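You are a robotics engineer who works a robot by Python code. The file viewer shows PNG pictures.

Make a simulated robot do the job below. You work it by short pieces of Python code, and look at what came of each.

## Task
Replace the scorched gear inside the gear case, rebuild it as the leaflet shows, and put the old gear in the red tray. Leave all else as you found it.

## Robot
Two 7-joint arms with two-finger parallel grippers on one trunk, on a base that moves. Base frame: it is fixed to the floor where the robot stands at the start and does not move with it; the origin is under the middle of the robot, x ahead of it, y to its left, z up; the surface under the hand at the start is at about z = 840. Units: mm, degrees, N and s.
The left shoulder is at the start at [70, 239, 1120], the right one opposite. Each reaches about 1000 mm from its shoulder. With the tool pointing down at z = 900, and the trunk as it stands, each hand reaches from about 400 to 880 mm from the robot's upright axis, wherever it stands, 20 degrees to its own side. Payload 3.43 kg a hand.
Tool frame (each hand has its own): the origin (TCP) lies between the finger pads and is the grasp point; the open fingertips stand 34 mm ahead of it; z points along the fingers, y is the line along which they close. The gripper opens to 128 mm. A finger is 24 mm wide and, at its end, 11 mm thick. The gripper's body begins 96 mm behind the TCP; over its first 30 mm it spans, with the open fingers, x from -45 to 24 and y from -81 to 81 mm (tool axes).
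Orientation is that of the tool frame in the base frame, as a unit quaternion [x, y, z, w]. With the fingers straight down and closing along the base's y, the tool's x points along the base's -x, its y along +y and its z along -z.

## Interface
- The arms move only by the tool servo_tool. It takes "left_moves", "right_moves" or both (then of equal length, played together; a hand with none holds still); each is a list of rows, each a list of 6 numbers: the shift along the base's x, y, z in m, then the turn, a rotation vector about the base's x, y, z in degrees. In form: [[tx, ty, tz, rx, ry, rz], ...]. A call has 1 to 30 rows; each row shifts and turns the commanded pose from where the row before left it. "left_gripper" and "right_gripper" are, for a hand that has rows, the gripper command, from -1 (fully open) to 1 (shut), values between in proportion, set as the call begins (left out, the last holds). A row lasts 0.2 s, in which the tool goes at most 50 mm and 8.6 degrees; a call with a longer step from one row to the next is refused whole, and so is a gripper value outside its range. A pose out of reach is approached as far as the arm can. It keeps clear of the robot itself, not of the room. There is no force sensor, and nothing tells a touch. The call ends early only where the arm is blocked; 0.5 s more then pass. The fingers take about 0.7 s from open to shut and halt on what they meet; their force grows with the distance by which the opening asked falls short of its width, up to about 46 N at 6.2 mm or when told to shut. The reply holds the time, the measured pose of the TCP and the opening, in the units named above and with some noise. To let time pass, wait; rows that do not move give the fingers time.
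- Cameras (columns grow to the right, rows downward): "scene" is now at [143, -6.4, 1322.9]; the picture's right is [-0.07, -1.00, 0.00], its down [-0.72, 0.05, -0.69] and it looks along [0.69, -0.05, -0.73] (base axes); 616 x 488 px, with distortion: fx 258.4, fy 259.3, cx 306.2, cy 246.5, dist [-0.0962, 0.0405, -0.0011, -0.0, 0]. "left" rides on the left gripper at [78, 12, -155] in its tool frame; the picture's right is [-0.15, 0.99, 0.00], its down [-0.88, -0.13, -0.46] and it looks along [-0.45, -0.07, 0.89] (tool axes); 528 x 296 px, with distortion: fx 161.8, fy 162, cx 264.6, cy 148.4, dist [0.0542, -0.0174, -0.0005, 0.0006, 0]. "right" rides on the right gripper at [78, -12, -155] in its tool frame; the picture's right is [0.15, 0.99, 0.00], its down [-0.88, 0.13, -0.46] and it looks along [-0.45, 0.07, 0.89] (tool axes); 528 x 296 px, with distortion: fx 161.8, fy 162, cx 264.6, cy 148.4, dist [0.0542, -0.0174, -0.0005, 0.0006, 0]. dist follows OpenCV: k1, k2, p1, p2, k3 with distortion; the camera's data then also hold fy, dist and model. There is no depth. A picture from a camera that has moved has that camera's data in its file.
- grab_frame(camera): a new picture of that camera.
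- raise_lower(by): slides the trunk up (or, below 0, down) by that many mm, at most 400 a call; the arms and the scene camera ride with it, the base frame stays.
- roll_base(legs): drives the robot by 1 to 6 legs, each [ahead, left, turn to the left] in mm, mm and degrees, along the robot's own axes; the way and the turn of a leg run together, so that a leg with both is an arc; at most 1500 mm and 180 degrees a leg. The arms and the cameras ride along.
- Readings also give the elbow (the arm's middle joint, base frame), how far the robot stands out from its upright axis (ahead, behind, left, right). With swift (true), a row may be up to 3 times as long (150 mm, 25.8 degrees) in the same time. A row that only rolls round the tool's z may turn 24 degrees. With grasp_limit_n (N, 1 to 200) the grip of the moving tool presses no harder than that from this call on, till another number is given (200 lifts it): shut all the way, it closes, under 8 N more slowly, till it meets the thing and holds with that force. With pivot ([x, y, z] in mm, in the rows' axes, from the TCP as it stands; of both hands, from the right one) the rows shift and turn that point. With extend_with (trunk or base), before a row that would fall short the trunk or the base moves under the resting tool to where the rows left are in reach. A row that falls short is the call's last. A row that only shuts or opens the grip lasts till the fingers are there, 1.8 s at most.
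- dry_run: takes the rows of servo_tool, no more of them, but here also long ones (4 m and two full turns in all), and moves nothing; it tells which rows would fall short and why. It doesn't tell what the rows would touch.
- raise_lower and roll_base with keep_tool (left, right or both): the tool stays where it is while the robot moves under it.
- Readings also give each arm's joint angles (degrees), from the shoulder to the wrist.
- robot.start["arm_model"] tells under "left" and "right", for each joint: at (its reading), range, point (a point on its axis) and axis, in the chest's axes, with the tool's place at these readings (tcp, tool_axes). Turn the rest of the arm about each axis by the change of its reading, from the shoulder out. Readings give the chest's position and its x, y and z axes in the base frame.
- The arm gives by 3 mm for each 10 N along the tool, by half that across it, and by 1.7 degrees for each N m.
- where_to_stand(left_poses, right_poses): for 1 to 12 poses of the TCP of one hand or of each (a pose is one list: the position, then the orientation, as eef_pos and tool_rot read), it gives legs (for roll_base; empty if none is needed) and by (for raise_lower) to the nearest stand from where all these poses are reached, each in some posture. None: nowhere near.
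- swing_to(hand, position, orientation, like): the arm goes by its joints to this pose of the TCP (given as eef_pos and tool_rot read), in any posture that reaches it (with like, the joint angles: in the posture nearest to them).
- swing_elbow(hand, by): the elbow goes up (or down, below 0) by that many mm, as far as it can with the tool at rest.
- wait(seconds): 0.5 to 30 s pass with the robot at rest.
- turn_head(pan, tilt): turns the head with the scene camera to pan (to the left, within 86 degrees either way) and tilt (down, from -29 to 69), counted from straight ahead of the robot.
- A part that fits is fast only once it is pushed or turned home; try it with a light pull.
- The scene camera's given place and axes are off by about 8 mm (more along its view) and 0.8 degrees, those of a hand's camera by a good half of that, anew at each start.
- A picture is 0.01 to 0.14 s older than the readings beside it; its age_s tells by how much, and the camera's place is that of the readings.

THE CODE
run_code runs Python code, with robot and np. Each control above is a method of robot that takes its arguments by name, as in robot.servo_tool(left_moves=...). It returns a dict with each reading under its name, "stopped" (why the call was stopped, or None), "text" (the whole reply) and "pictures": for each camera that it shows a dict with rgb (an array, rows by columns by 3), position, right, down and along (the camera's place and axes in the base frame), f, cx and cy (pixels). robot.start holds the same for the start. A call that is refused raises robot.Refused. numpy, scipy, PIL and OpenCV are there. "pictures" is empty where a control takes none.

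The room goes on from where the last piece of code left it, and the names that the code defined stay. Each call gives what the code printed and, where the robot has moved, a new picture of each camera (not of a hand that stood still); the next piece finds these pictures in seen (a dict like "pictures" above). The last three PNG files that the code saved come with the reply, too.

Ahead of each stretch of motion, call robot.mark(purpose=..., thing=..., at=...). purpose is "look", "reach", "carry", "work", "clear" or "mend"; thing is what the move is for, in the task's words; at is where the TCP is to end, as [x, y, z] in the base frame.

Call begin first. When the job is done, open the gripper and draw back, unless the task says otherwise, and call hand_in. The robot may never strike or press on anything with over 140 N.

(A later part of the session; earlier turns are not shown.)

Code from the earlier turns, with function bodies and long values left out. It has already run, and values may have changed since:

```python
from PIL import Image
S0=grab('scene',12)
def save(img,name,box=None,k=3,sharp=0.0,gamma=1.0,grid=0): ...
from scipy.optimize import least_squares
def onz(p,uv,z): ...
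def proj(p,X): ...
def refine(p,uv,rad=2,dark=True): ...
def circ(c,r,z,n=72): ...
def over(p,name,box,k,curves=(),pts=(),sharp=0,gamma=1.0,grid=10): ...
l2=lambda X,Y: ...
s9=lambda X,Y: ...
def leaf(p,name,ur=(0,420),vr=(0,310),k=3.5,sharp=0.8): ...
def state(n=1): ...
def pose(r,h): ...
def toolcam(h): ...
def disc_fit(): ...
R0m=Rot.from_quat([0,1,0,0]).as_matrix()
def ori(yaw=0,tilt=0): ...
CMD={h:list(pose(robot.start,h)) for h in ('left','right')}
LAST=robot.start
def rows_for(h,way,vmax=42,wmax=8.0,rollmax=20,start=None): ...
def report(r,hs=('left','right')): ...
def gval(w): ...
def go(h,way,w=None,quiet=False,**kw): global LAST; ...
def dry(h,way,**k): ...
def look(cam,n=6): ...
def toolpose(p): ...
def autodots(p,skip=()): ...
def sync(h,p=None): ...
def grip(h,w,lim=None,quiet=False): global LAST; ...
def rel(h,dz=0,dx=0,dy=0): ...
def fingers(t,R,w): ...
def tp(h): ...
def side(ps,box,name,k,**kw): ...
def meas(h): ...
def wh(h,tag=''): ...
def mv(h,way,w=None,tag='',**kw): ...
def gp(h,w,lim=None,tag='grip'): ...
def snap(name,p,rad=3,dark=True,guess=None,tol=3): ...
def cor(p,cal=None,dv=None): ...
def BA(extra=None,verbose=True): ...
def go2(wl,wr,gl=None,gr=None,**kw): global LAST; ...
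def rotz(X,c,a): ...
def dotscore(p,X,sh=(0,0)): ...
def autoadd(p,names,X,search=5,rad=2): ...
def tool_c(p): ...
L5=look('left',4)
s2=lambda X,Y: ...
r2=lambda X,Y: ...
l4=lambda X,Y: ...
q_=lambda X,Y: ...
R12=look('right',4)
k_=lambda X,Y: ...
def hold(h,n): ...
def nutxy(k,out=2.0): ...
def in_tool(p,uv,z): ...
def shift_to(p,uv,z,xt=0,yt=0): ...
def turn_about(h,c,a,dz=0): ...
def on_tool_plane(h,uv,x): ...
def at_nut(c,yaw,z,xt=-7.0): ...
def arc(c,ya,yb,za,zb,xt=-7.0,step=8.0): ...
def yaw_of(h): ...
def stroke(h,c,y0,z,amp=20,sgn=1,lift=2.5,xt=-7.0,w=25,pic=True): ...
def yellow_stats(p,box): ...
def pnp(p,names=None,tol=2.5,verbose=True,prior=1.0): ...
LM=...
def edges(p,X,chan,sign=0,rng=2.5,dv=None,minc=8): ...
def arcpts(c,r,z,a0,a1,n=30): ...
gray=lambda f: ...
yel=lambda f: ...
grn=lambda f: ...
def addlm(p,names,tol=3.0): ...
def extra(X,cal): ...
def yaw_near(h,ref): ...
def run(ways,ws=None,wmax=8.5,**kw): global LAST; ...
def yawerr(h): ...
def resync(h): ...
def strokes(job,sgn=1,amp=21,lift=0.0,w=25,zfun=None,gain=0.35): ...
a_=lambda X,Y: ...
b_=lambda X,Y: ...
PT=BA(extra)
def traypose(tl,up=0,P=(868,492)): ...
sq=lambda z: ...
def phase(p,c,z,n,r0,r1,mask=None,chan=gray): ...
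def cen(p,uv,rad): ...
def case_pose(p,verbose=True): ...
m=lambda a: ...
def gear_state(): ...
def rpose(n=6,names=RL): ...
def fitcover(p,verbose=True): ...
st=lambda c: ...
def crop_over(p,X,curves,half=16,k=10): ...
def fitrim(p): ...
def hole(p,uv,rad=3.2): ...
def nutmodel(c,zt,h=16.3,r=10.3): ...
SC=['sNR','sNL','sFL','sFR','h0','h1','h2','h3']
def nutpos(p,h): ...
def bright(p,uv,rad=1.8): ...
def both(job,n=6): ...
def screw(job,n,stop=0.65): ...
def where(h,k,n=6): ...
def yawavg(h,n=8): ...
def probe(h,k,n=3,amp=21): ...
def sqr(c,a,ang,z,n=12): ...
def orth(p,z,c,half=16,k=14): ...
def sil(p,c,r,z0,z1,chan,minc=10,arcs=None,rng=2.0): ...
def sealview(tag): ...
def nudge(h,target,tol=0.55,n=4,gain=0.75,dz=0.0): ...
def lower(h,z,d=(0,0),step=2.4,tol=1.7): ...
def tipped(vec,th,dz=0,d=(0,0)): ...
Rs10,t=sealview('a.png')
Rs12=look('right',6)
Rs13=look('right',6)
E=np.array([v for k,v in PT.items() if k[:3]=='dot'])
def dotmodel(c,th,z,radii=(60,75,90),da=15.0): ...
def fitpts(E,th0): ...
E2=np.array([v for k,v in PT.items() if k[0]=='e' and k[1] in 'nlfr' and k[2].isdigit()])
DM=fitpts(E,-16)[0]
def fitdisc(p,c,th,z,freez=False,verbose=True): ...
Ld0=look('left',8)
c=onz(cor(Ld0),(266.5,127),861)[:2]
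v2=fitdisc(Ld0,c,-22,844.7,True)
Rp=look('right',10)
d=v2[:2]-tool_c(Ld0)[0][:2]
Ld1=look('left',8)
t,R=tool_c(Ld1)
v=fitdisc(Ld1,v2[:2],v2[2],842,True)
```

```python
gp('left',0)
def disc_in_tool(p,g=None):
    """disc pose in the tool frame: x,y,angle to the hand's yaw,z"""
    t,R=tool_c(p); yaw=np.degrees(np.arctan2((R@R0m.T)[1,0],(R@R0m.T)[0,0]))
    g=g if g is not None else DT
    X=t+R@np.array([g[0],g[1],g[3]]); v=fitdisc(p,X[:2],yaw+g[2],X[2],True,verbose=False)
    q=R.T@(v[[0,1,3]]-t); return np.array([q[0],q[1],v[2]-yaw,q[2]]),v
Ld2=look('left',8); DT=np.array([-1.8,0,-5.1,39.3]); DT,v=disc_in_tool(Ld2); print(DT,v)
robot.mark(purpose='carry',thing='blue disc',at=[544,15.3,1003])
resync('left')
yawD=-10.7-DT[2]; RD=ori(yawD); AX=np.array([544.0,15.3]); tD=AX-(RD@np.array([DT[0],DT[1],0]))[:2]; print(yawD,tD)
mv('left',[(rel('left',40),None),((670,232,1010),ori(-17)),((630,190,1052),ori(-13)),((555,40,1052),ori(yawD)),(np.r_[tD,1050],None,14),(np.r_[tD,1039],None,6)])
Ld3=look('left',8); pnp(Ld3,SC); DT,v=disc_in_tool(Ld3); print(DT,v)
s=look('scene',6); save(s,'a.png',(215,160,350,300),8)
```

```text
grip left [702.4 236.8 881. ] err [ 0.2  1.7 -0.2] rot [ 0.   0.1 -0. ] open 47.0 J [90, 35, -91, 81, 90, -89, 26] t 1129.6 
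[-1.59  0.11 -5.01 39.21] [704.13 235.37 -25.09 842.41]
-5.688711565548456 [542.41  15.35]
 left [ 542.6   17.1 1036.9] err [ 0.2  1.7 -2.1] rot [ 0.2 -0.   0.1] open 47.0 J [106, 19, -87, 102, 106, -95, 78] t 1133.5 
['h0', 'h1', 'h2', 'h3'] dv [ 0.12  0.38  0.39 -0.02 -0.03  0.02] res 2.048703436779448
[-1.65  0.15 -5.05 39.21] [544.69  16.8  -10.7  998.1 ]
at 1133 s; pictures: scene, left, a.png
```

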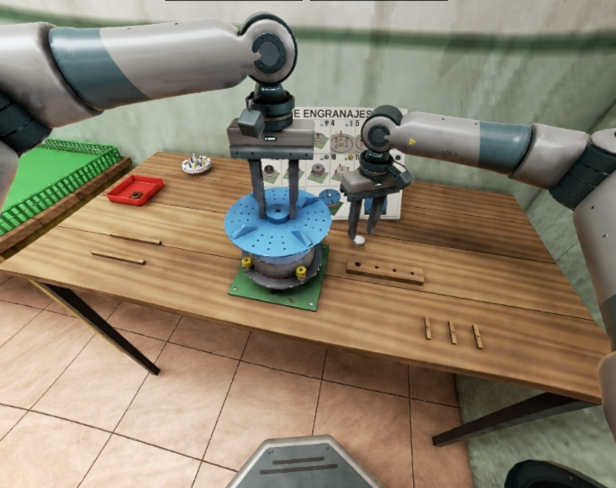

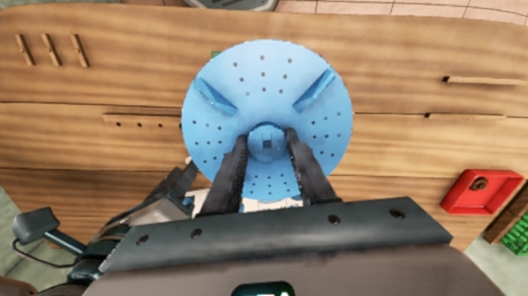

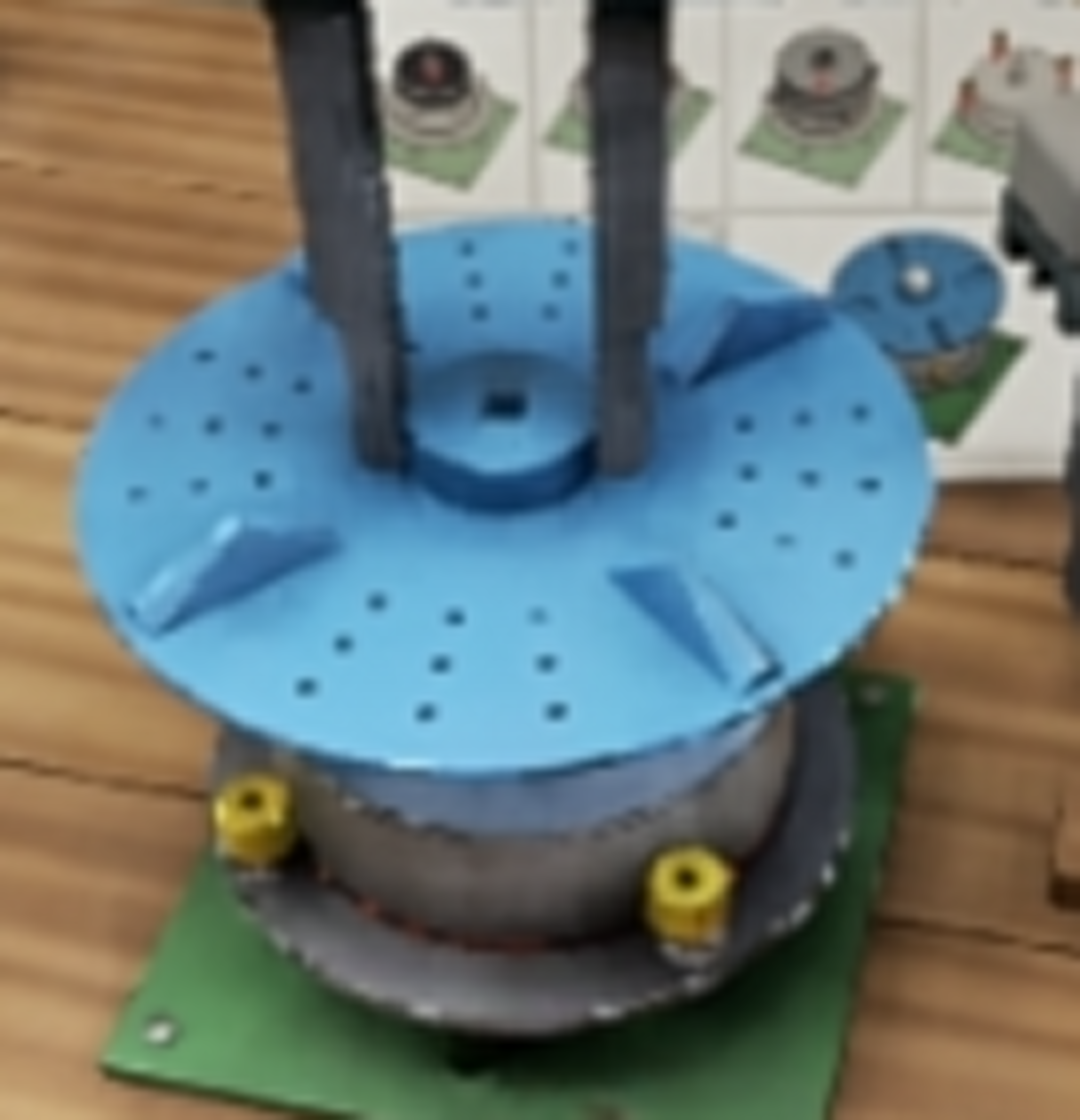

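```python
def discscene(zguess,th=-10.7,c=(544,16),n=8):
    s=look('scene',n); pnp(s,SC,verbose=False)
    t=meas('left'); X=t+pose(LAST,'left')[1]@np.array([DT[0],DT[1],DT[3]])
    v=fitdisc(s,X[:2],th,X[2],False,verbose=False); vf=fitdisc(s,X[:2],th,X[2],True,verbose=False)
    print('scene',v[:3].round(2),'free z',vf.round(2),'readings',X.round(2)); return s,v,vf,X
print(LM.keys())
s,v,vf,X=discscene(998)
pnp(s,SC)
S0c=S0; pnp(S0c,SC); fitdisc(S0c,(543.5,16),-16,966.4,True); fitdisc(S0c,(543.5,16),-16,966.4,False)
over(s,'a.png',(215,180,345,265),10,[dotmodel(vf[:2],vf[2],vf[3],DM[3:6],DM[6])],[])
```

```text
dict_keys(['sNL', 'sNR', 'sFL', 'sFR', 'h0', 'h1', 'h2', 'h3', 'gear', 'pL', 'pR', 'sun'])
scene [545.28  16.83 -10.79] free z [544.89  16.8  -10.8  998.03] readings [544.29  17.22 997.69]
['sNR', 'sNL', 'h0', 'h1', 'h2', 'h3'] dv [ 0.1   0.07 -0.03  0.01  0.02  0.02] res 0.41384302705330356
['sNR', 'sNL', 'sFR', 'h0', 'h1', 'h2', 'h3'] dv [ 0.18  0.03 -0.05 -0.01  0.02  0.02] res 0.9527181966976173
disc [544.59  15.73 -15.97 965.3 ] 36 res 0.08
disc [543.44  15.66 -15.97 966.4 ] 36 res 0.09
at 1133 s; pictures: a.png
```

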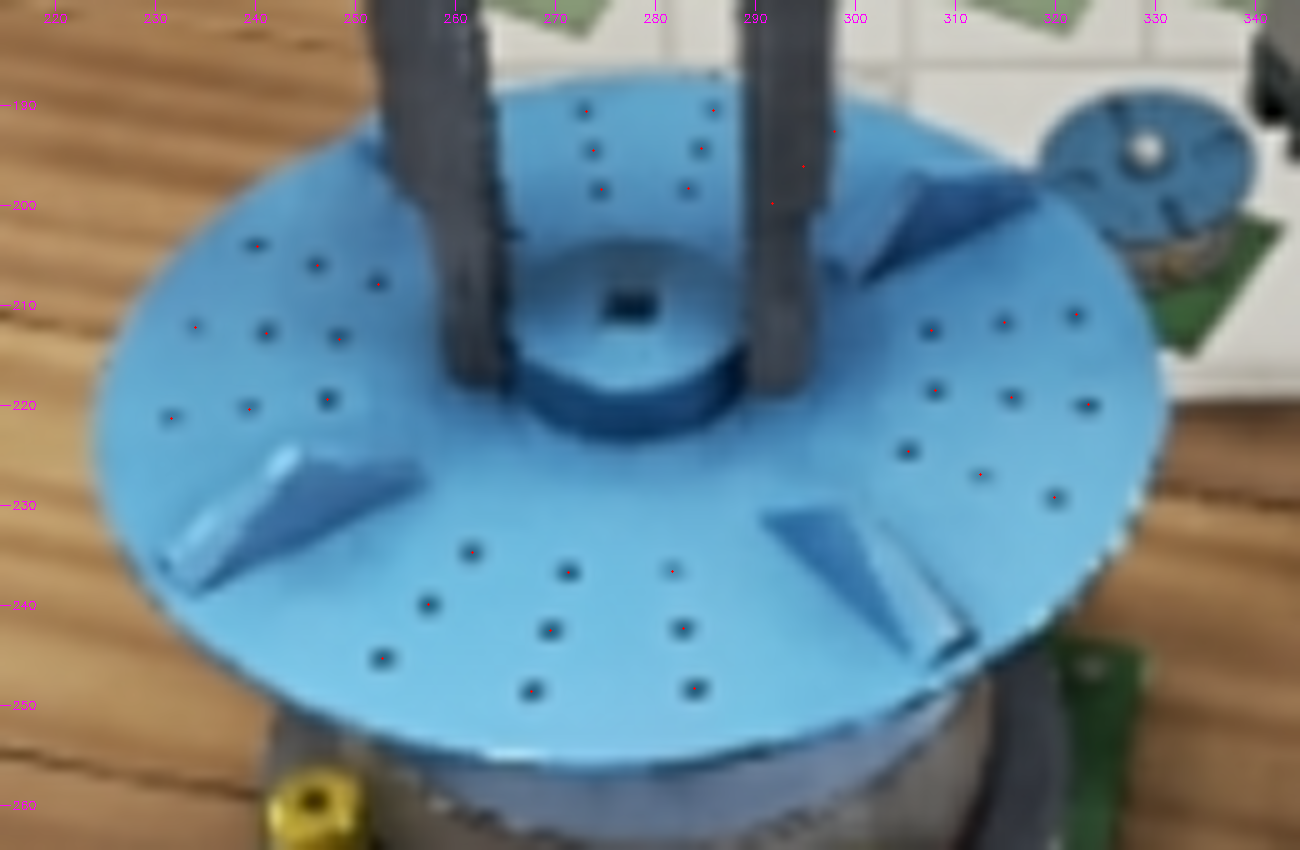

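```python
c=CMD['left'][0].copy()
mv('left',[(c+[-0.7,-1.5,-3],None,3),(c+[-0.7,-1.5,-11],None,2.7)])
s,v,vf,X=discscene(987)
p=look('left',8); Ld4=p; pnp(p,SC,verbose=False); print(disc_in_tool(p))
save(p,'a.png',(246,124,286,164),18,gamma=0.6)
```

```text
left [ 541.3   14.3 1027.2] err [-0.4  0.5 -0.8] rot [ 0.2 -0.   0.1] open 47.0 J [105, 19, -87, 102, 105, -95, 79] t 1134.8 
scene [543.22  14.53 -10.82] free z [543.23  14.53 -10.82 988.  ] readings [542.94  14.48 988.01]
(array([-1.65,  0.15, -5.06, 39.17]), array([543.38,  14.55, -10.85, 988.75]))
at 1135 s; pictures: scene, left, a.png
```

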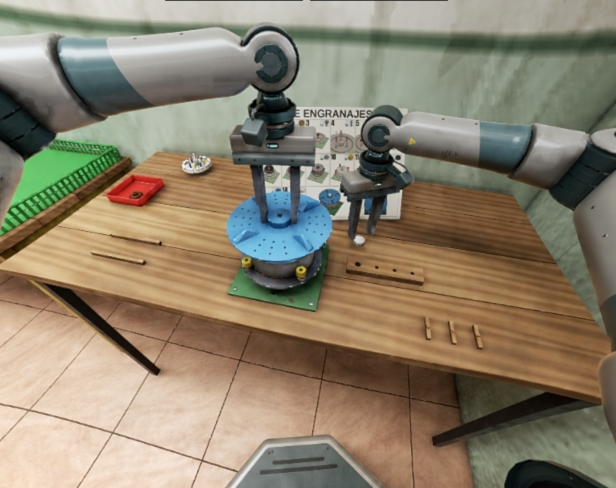

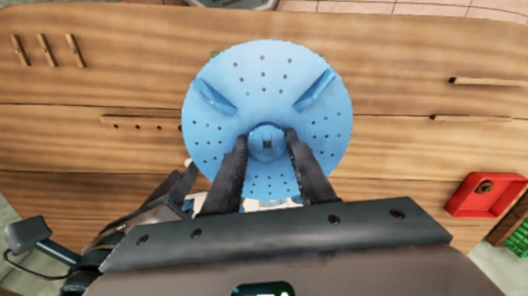

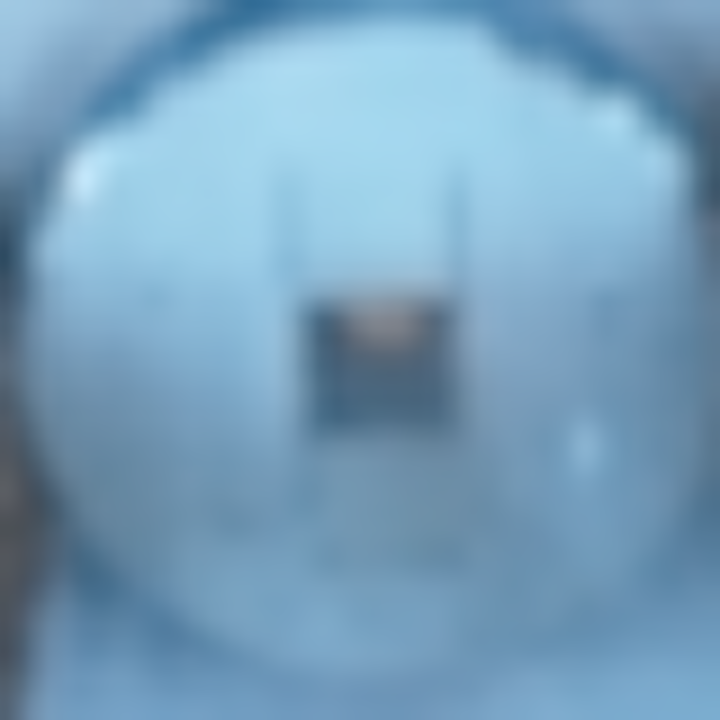

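```python
ok,t=lower('left',1027.2-9.0,(0.6,0.7))
print(ok,t)
s,v,vf,X=discscene(980)
p=look('left',8); Ld5=p; pnp(p,SC,verbose=False); print(disc_in_tool(p))
side([p,Ld4],(246,124,286,164),'a.png',18,gamma=0.6)
```

```text
left [ 542.    14.3 1019.8] err [-0.3 -0.3  0.9] rot [ 0.2 -0.   0.1] open 47.0 J [104, 19, -87, 102, 105, -94, 79] t 1136.1 
True [ 542.01   14.27 1019.85]
scene [543.2   14.92 -10.83] free z [543.75  14.96 -10.82 980.14] readings [543.67  14.41 980.64]
(array([-1.65,  0.15, -5.06, 39.13]), array([543.7 ,  14.98, -10.87, 981.1 ]))
at 1136 s; pictures: scene, left, a.png
```

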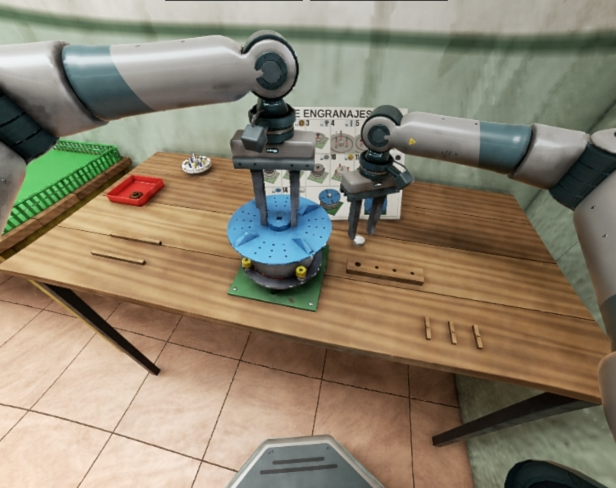

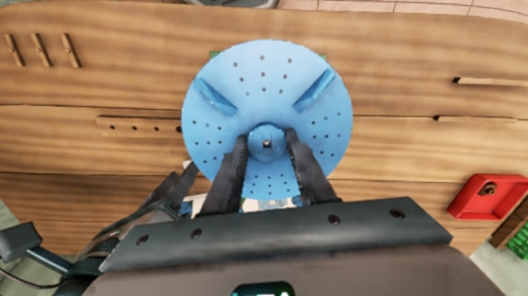

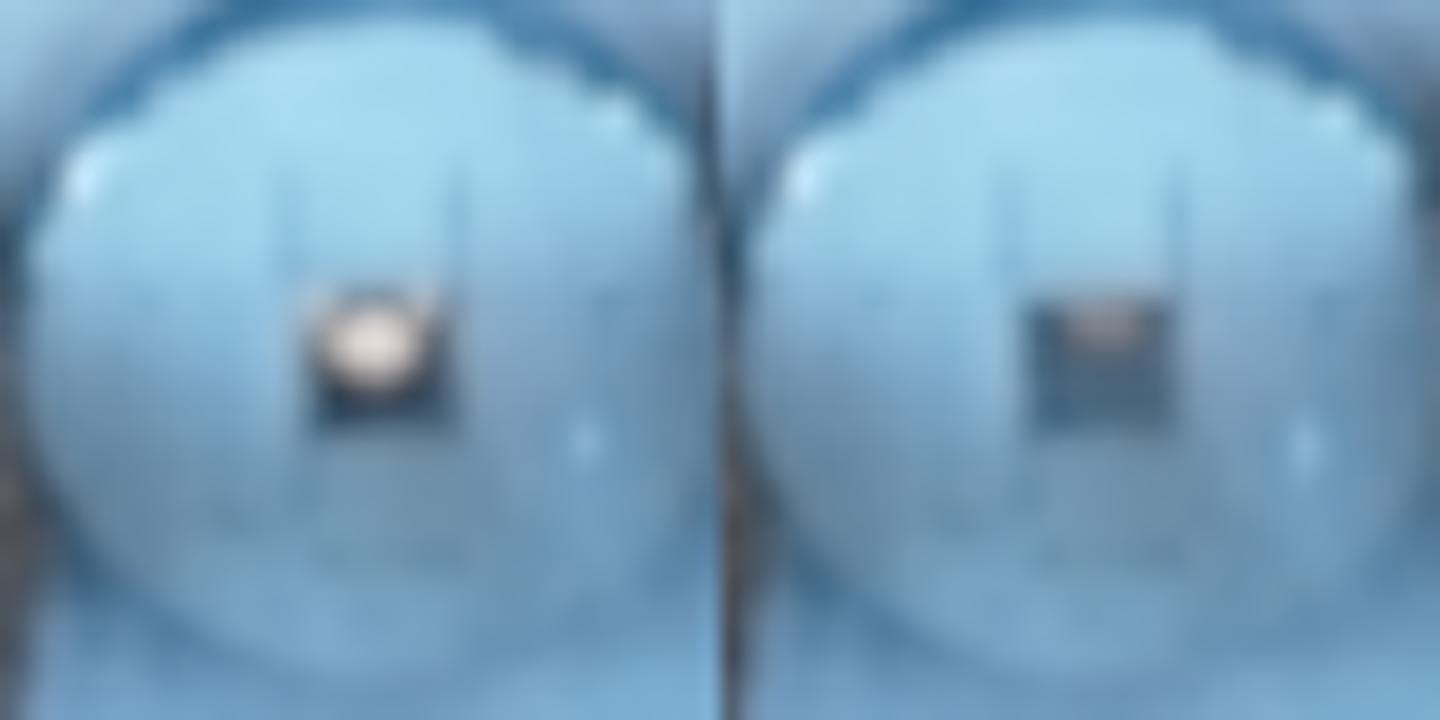

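```python
ok,t=lower('left',1015.0,tol=2.5)
print(ok,t)
if ok:
    ok,t=lower('left',1006.5,step=3); print(ok,t)
s,v,vf,X=discscene(970)
p=look('left',8); Ld6=p; pnp(p,SC,verbose=False); print(disc_in_tool(p))
side([p,Ld5],(246,124,286,164),'a.png',18,gamma=0.6)
```

```text
left [ 542.5   15.  1014.9] err [0.2 0.5 0.8] rot [ 0.1 -0.   0.1] open 47.0 J [104, 19, -88, 103, 104, -94, 79] t 1137.1 
True [ 542.51   15.01 1014.9 ]
 left [ 542.4   14.5 1005.4] err [ 0.1 -0.  -0.4] rot [ 0.2 -0.   0.1] open 47.0 J [103, 19, -88, 103, 103, -93, 79] t 1138.2 
True [ 542.39   14.52 1005.36]
scene [545.25  15.3  -10.8 ] free z [544.57  15.25 -10.8  966.81] readings [544.06  14.66 966.15]
(array([-1.65,  0.16, -5.06, 39.18]), array([544.28,  14.56, -10.75, 967.01]))
at 1138 s; pictures: scene, left, a.png
```

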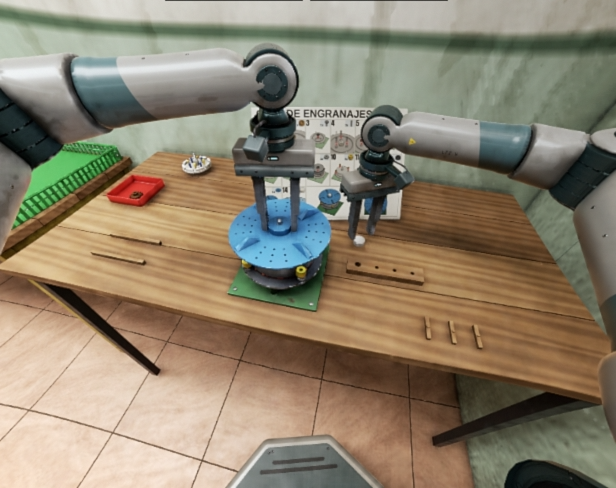

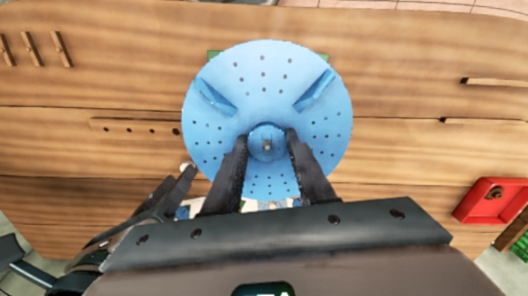

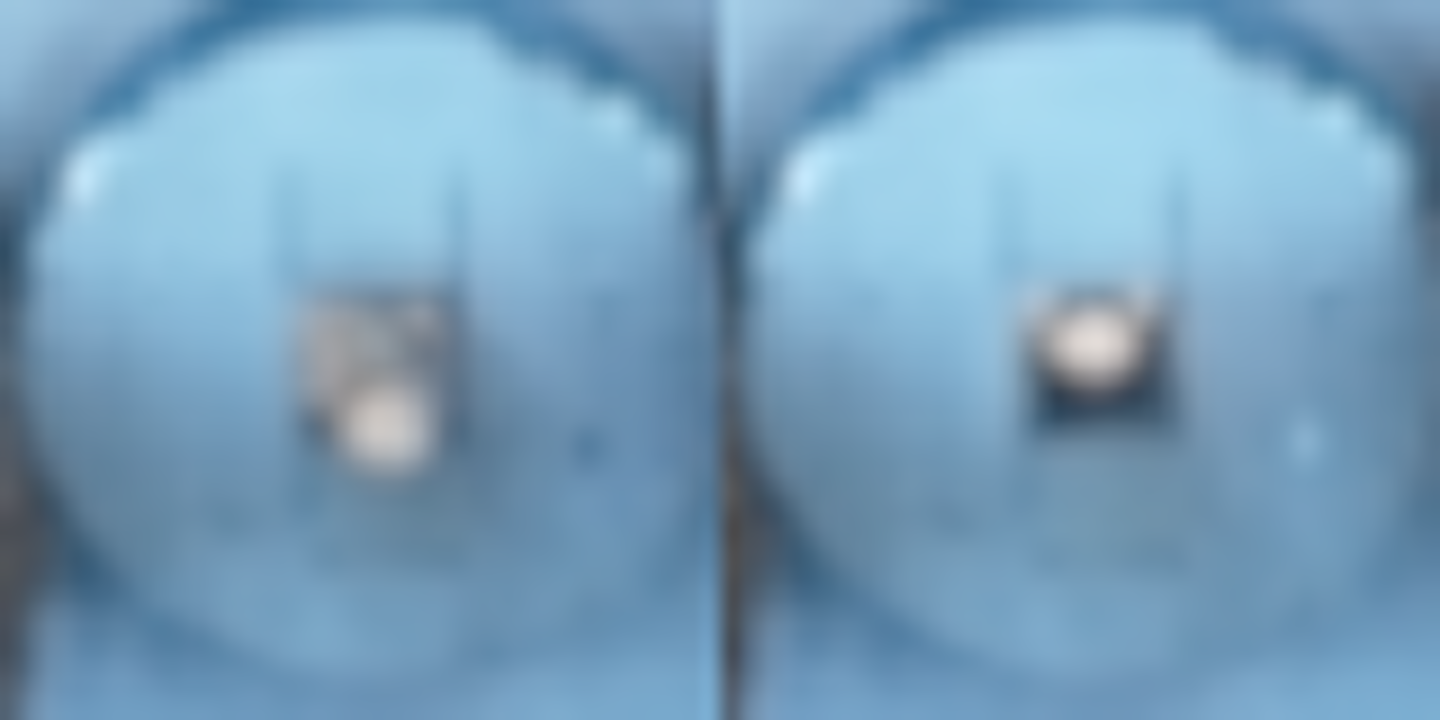

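```python
robot.mark(purpose='work',thing='blue disc',at=[541.8,15.8,1004.5])
c=CMD['left'][0].copy()
t=mv('left',[(c+[-0.6,0.8,-0.5],None,2),(c+[-0.6,0.8,-8],None,2.5)])
s,v,vf,X=discscene(966)
Ld7=look('left',8)
t=mv('left',[(c+[-0.6,0.8,-1.5],None,6.5)])
robot.mark(purpose='clear',thing='blue disc',at=[542,15.5,1040])
gp('left',62)
Ld8=look('left',8)
s=look('scene',8); pnp(s,SC); fitdisc(s,(543.5,16),-10.8,966.4,True); fitdisc(s,(543.5,16),-10.8,966.4,False)
side([Ld7,Ld8,L5],(246,124,286,164),'a.png',13,gamma=0.6)
Rk0=look('right',8); pnp(Rk0,SC); save(Rk0,'b.png',(235,100,295,160),12)
```

```text
left [ 541.9   15.9 1004.5] err [0.2 0.5 6.8] rot [ 0.1 -0.1 -0. ] open 47.0 J [103, 19, -88, 103, 103, -93, 79] t 1139.1 
scene [544.39  15.37 -10.75] free z [544.01  15.35 -10.75 965.66] readings [543.6   15.93 965.3 ]
 left [ 542.    15.3 1004.5] err [ 0.3 -0.   0.3] rot [0.2 0.2 0.1] open 47.0 J [103, 19, -88, 103, 103, -93, 79] t 1139.6 
grip left [ 542.5   16.  1004.8] err [0.8 0.6 0.6] rot [0.2 0.3 0.1] open 61.8 J [103, 19, -88, 103, 103, -94, 79] t 1140.2 
['sNR', 'sNL', 'sFR', 'h0', 'h1', 'h2', 'h3'] dv [ 0.02  0.06 -0.02  0.03  0.03  0.05] res 2.0109888552904067
disc [544.85  15.55 -10.8  965.56] 31 res 0.07
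disc [543.98  15.5  -10.8  966.4 ] 31 res 0.06
['sNR', 'sFR', 'h1', 'h2'] dv [ 0.5  -0.47  0.76 -0.02  0.1  -0.14] res 1.095574491551675
at 1140 s; pictures: scene, left, a.png, b.png
```

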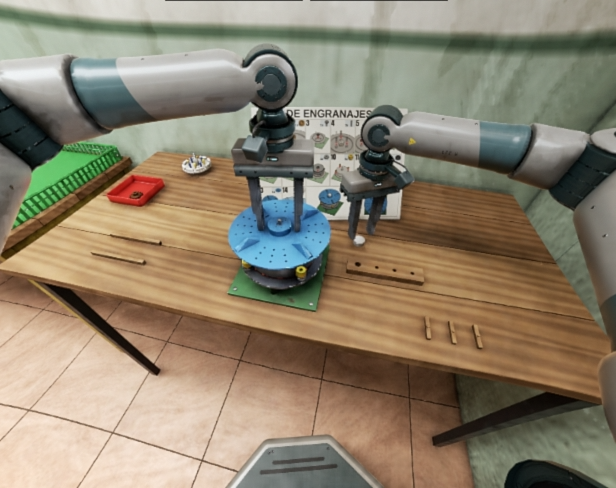

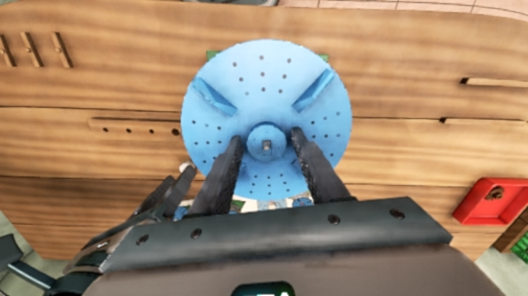

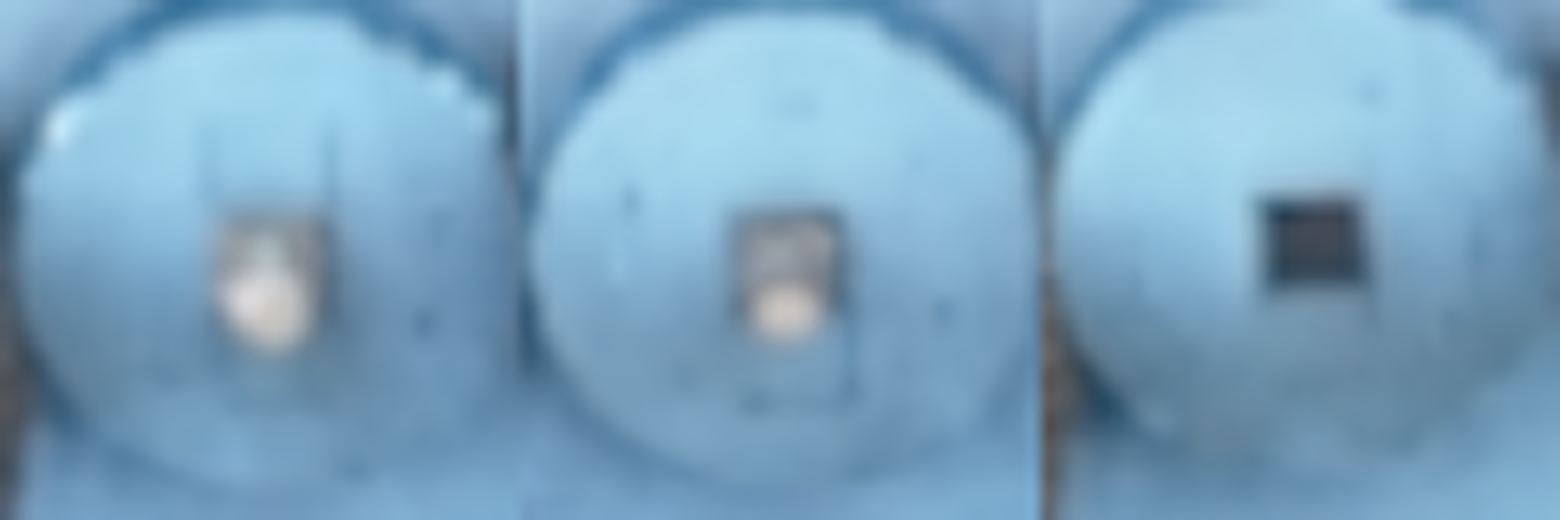

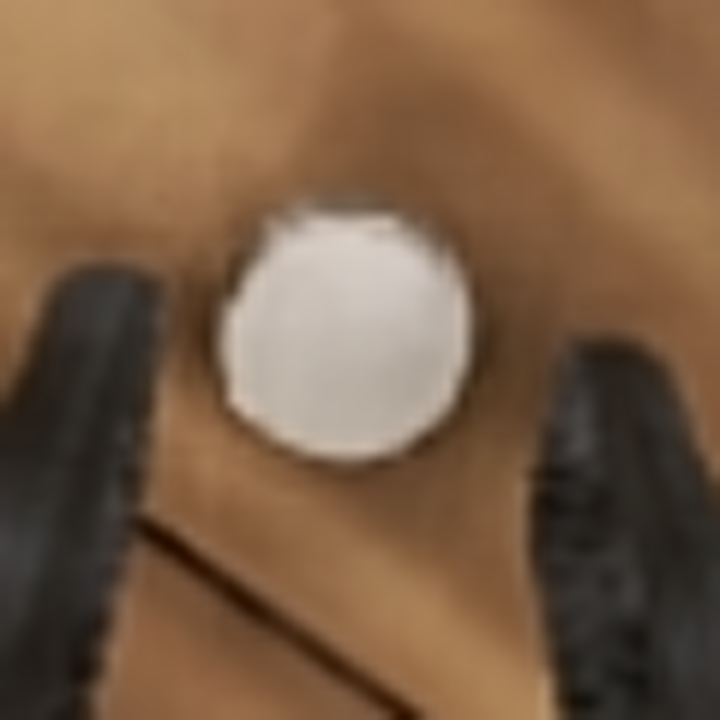

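```python
def topfit(p,c,r,z,chan,a0=0,a1=360,minc=10):
    c=np.array(c,float)
    for it in range(4):
        cam=cor(p)['position']; b=np.arctan2(cam[1]-c[1],cam[0]-c[0]); aa=b+np.radians(np.linspace(a0,a1,48))
        X=np.c_[c[0]+r*np.cos(aa),c[1]+r*np.sin(aa),np.full(len(aa),z)]
        P=np.array([onz(cor(p),e[1],z)[:2] for e in edges(p,X,chan,0,1.6,minc=minc)])
        o=least_squares(lambda v:np.linalg.norm(P-v[:2],axis=1)-v[2],np.r_[c,r],loss='soft_l1',f_scale=0.3); c=o.x[:2]; r=o.x[2]
    return c,r,len(P),np.median(np.abs(o.fun))
ck=topfit(Rk0,onz(cor(Rk0),(263.4,127.4),851)[:2],14.5,851,lambda f:f[...,2]); print(ck)
d=ck[0]-tool_c(Rk0)[0][:2]; print(d)
resync('left'); resync('right')
robot.mark(purpose='reach',thing='white cap',at=[ck[0][0],ck[0][1],877.5])
run({'left':[(rel('left',36),None,36),((548,120,1060),None),((555,270,1060),None)],
     'right':[(np.r_[CMD['right'][0][:2]+d,877.8],None,7)]})
wh('left'); t=wh('right')
Rk1=look('right',8); pnp(Rk1,SC); c1=topfit(Rk1,ck[0],14.5,851,lambda f:f[...,2]); t,R=tool_c(Rk1); print(c1,t,R.T@(np.r_[c1[0],851]-t))
gp('right',0)
Rk2=look('right',8); pnp(Rk2,SC); c2=topfit(Rk2,c1[0],14.5,851,lambda f:f[...,2]); t,R=tool_c(Rk2); QC=R.T@(np.r_[c2[0],851]-t); print(c2,t,QC)
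Image.fromarray(np.hstack([crop_over(p,np.r_[c[0],848],[circ(c[0],c[1],851,36),circ(c[0],c[1],840.7,36)],half=22,k=17) for p,c in((Rk1,c1),(Rk2,c2))])).save('a.png')
```

```text
(array([ 620.98, -186.34]), np.float64(14.792746940953563), 48, np.float64(0.1641736790521673))
[ 0.29 -0.7 ]
 left [ 552.3  272.8 1056. ] err [-2.7  2.8 -4. ] rot [0.2 0.2 0.1] open 61.8 J [106, 49, -84, 108, 105, -103, 55] t 1143.1 
 right [ 620.6 -184.   876.1] err [-0.4  2.5 -1.7] rot [-0.1 -0.  -0.2] open 41.6 J [92, 36, -95, 100, -89, 86, -132] t 1143.1 
['sNR', 'sFR', 'h1'] dv [ 0.77  0.2  -0.62 -0.03  0.09 -0.2 ] res 0.42764611526501994
(array([ 621.44, -185.87]), np.float64(14.386551989741834), 48, np.float64(0.15231168463520994)) [ 620.85 -183.78  876.5 ] [-0.04 -2.09 25.51]
grip right [ 620.7 -183.6  876.1] err [-0.4  2.9 -1.7] rot [-0.1 -0.  -0.2] open 28.4 J [92, 36, -95, 100, -89, 86, -132] t 1143.6 
['sNR', 'sFR', 'h1'] dv [ 0.84  0.03 -0.36 -0.03  0.11 -0.22] res 0.4559201184484323
(array([ 620.79, -183.77]), np.float64(14.585312898249379), 44, np.float64(0.24843803764339878)) [ 620.89 -183.48  876.76] [ 0.13 -0.17 25.76]
at 1144 s; pictures: scene, right, left, a.png
```

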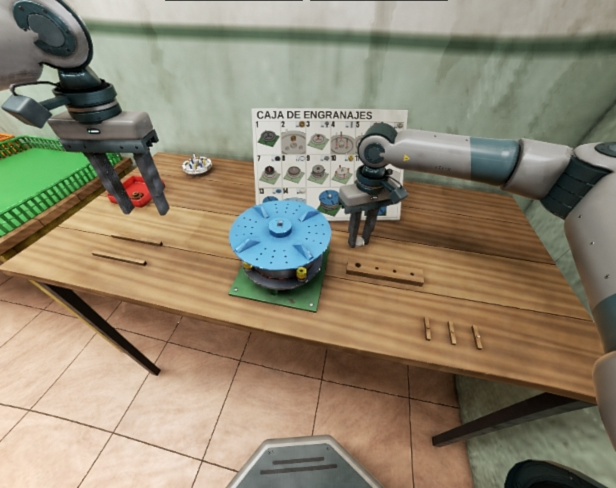

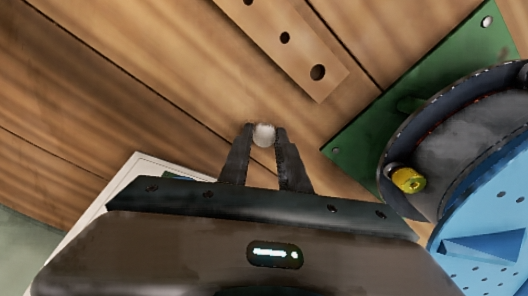

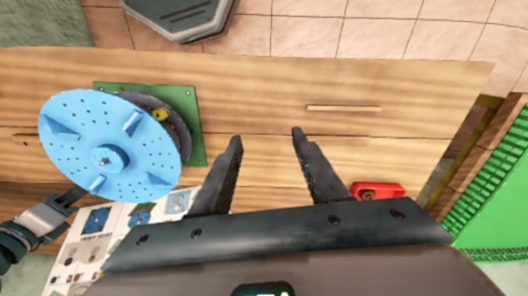

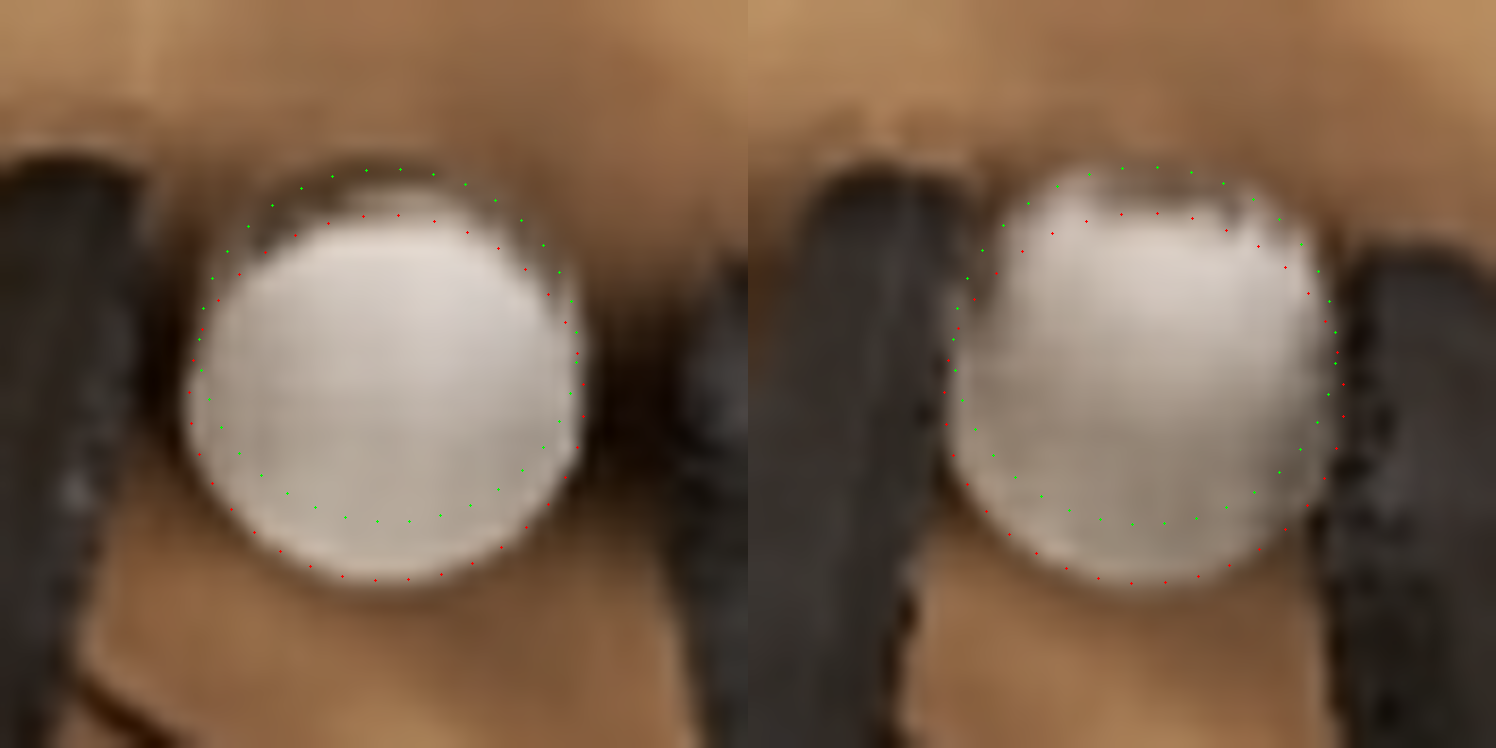

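```python
robot.mark(purpose='carry',thing='white cap',at=[544,15.5,1018])
resync('right')
mv('right',[(rel('right',70),None),((600,-140,1035),None),((552,-10,1046),None),((544,15.5,1044),None,14),((544,15.5,1034),None,5)])
def capoff(tag='a.png'):
    p=look('right',8); pnp(p,SC,verbose=False); t,R=tool_c(p)
    v=fitdisc(p,(544,15.5),-10.8,966.2,True); X=t+R@QC
    c=topfit(p,X[:2],14.5,X[2],lambda f:f[...,0]); Xb=t+R@np.array([0.1,-0.15,35.7])
    # disc centre as seen, shifted to the true depth
    print('tcp',t.round(2),'cap top fit',c[0].round(2),round(c[1],2),'cap bottom',Xb.round(2),'off to disc',(Xb[:2]-v[:2]).round(2))
    Image.fromarray(crop_over(p,X,[circ(c[0],c[1],X[2],36),circ(v[:2],24,v[3]+16.2,48),circ(v[:2],3,990,16)],half=28,k=14)).save(tag)
    return p,Xb,v
Rk3,Xb,v=capoff()
```

```text
right [ 545.6   13.6 1033.4] err [ 1.6 -1.9 -0.6] rot [ 0.   0.  -0.3] open 28.4 J [106, 15, -88, 98, -74, 94, -110] t 1147.3 
disc [543.84  15.52 -10.85 965.76] 27 res 0.07
tcp [ 545.69   13.12 1033.35] cap top fit [545.68  12.85] 14.6 cap bottom [545.65  12.92 997.65] off to disc [ 1.81 -2.6 ]
at 1147 s; pictures: scene, right, a.png
```

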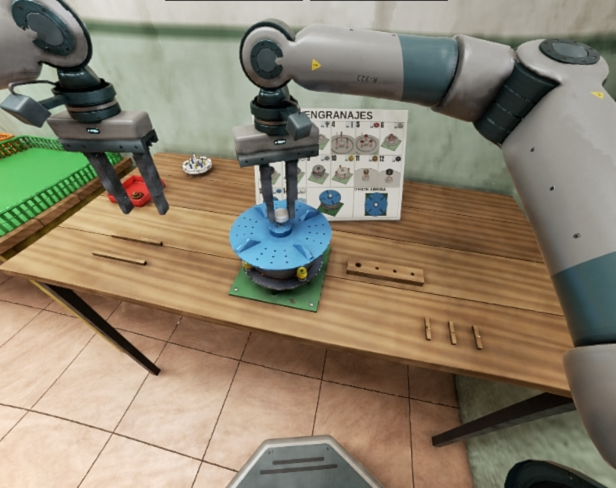

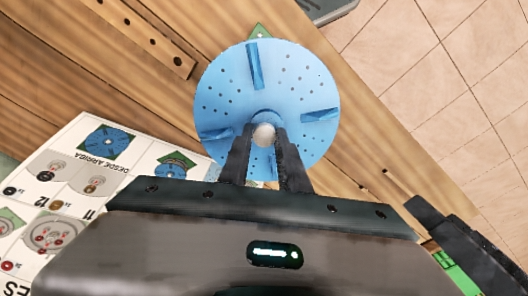

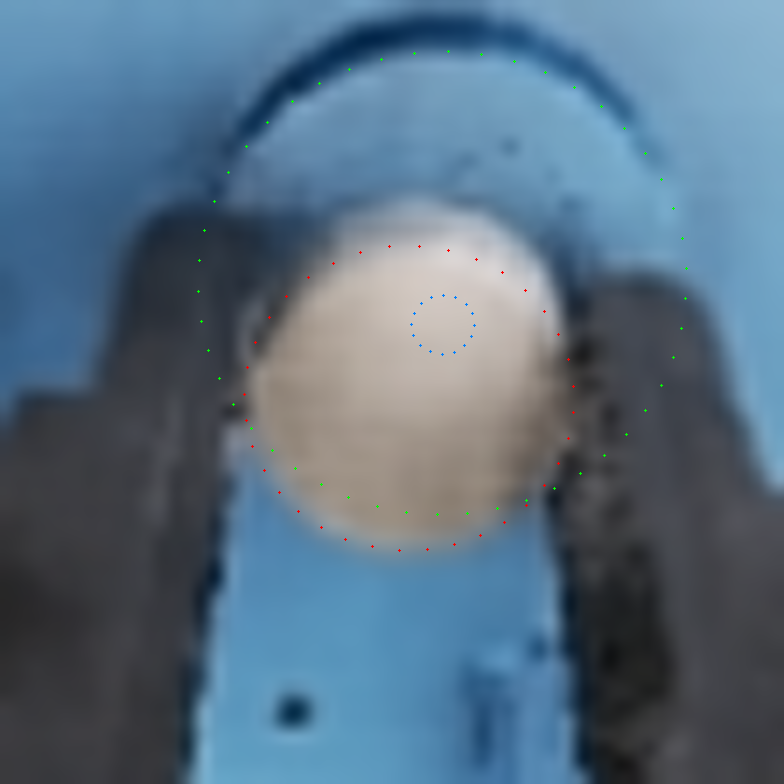

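```python
mv('right',[(rel('right',-5.0,-1.5,2.0),None,2.0)])
Rk4,Xb,v=capoff()
e=v[:2]-Xb[:2]
if np.linalg.norm(e)>0.6:
    mv('right',[(rel('right',-0.6,*(0.75*e)),None,1.5)]); Rk4,Xb,v=capoff()
```

```text
right [ 543.8   16.3 1029.7] err [ 1.3 -1.2  0.7] rot [-0.   0.1 -0.3] open 28.4 J [105, 15, -88, 99, -75, 94, -110] t 1148.1 
disc [543.59  15.57 -10.79 965.81] 27 res 0.07
tcp [ 543.75   15.41 1029.31] cap top fit [543.73  15.06] 14.62 cap bottom [543.71  15.23 993.61] off to disc [ 0.11 -0.34]
at 1148 s; pictures: scene, right, a.png
```

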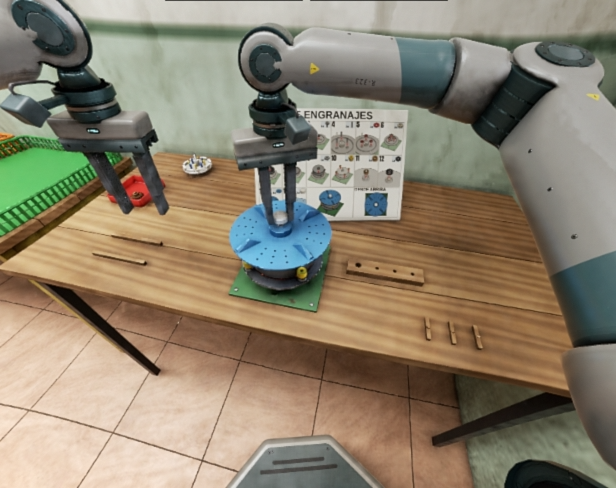

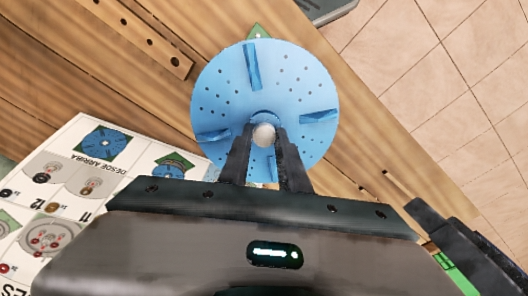

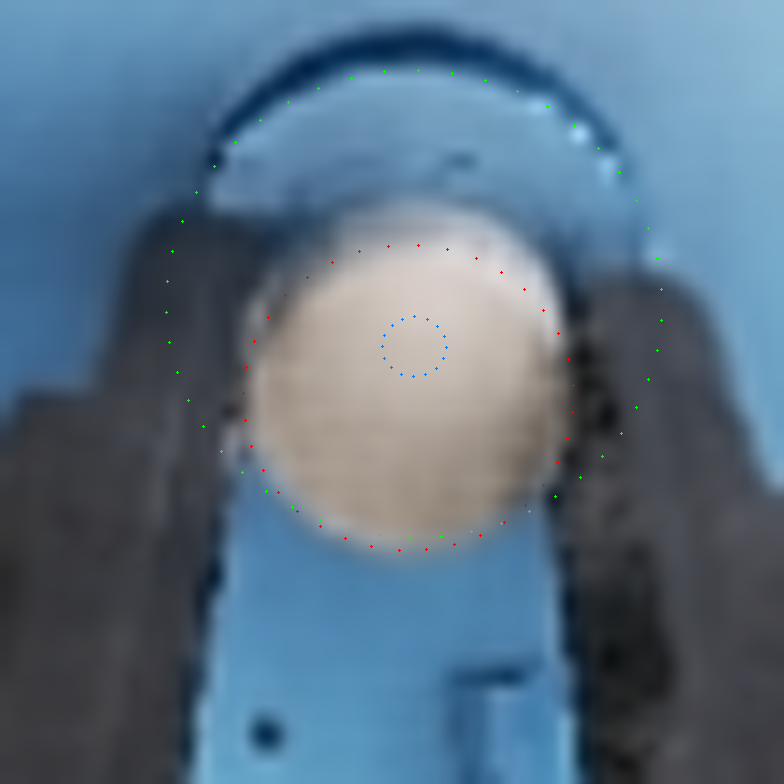

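```python
robot.mark(purpose='work',thing='white cap',at=[543.7,15.6,1018])
mv('right',[(rel('right',-7.5,0.1,0.3),None,1.9)])
Rk5,Xb,v=capoff()
```

```text
right [ 543.6   18.1 1026.5] err [1.  0.3 5. ] rot [-0.1 -0.1 -0.3] open 28.4 J [105, 15, -88, 99, -75, 93, -110] t 1149.1 
disc [542.86  16.84 -10.65 966.67] 26 res 0.07
tcp [ 542.29   17.69 1026.53] cap top fit [542.22  17.29] 14.73 cap bottom [542.31  17.45 990.83] off to disc [-0.55  0.6 ]
at 1149 s; pictures: scene, right, a.png
```

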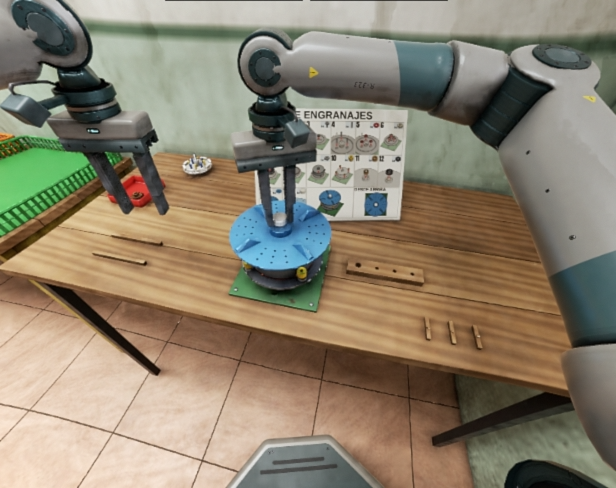

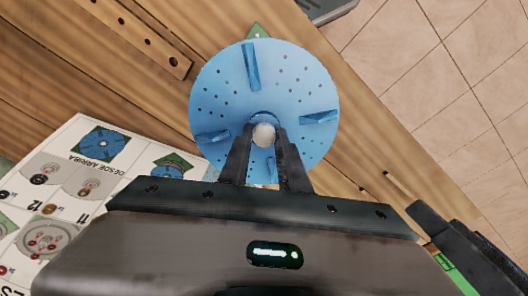

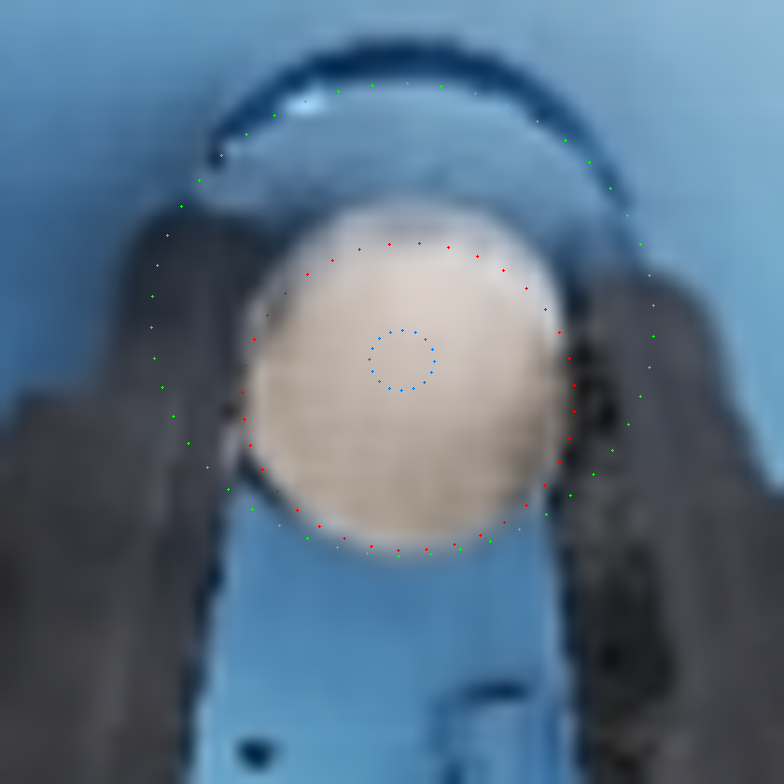

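```python
s=look('scene',6); pnp(s,SC,verbose=False); fitdisc(s,(543.5,16),-10.8,966.4,False)
c=CMD['right'][0].copy()
for d in [(0.6,-0.8),(1.1,-1.6),(1.6,-2.4)]:
    t=mv('right',[(c+[d[0],d[1],3.2],None,3.5),(c+[d[0],d[1],1.6],None,2.4)]); t=(t+meas('right'))/2
    Rk6,Xb,v=capoff()
    if Xb[2]<989.0: break
```

```text
disc [543.33  15.48 -10.72 966.4 ] 31 res 0.08
 right [ 542.8   17.3 1025.2] err [-0.4  0.3  2.1] rot [-0.   0.1 -0.3] open 28.4 J [105, 15, -88, 99, -75, 93, -110] t 1150.0 
disc [542.88  16.87 -10.69 967.17] 27 res 0.07
tcp [ 542.65   17.17 1025.4 ] cap top fit [542.64  17.  ] 14.55 cap bottom [542.57  16.99 989.7 ] off to disc [-0.3   0.12]
 right [ 543.3   14.5 1023.9] err [-0.4 -1.7  0.8] rot [ 0.1  0.  -0.3] open 28.4 J [105, 15, -88, 99, -75, 93, -110] t 1150.9 
disc [543.    16.02 -10.84 965.97] 27 res 0.1
tcp [ 543.14   15.18 1023.91] cap top fit [543.05  15.1 ] 14.53 cap bottom [543.13  14.99 988.21] off to disc [ 0.13 -1.02]
at 1151 s; pictures: scene, a.png
```

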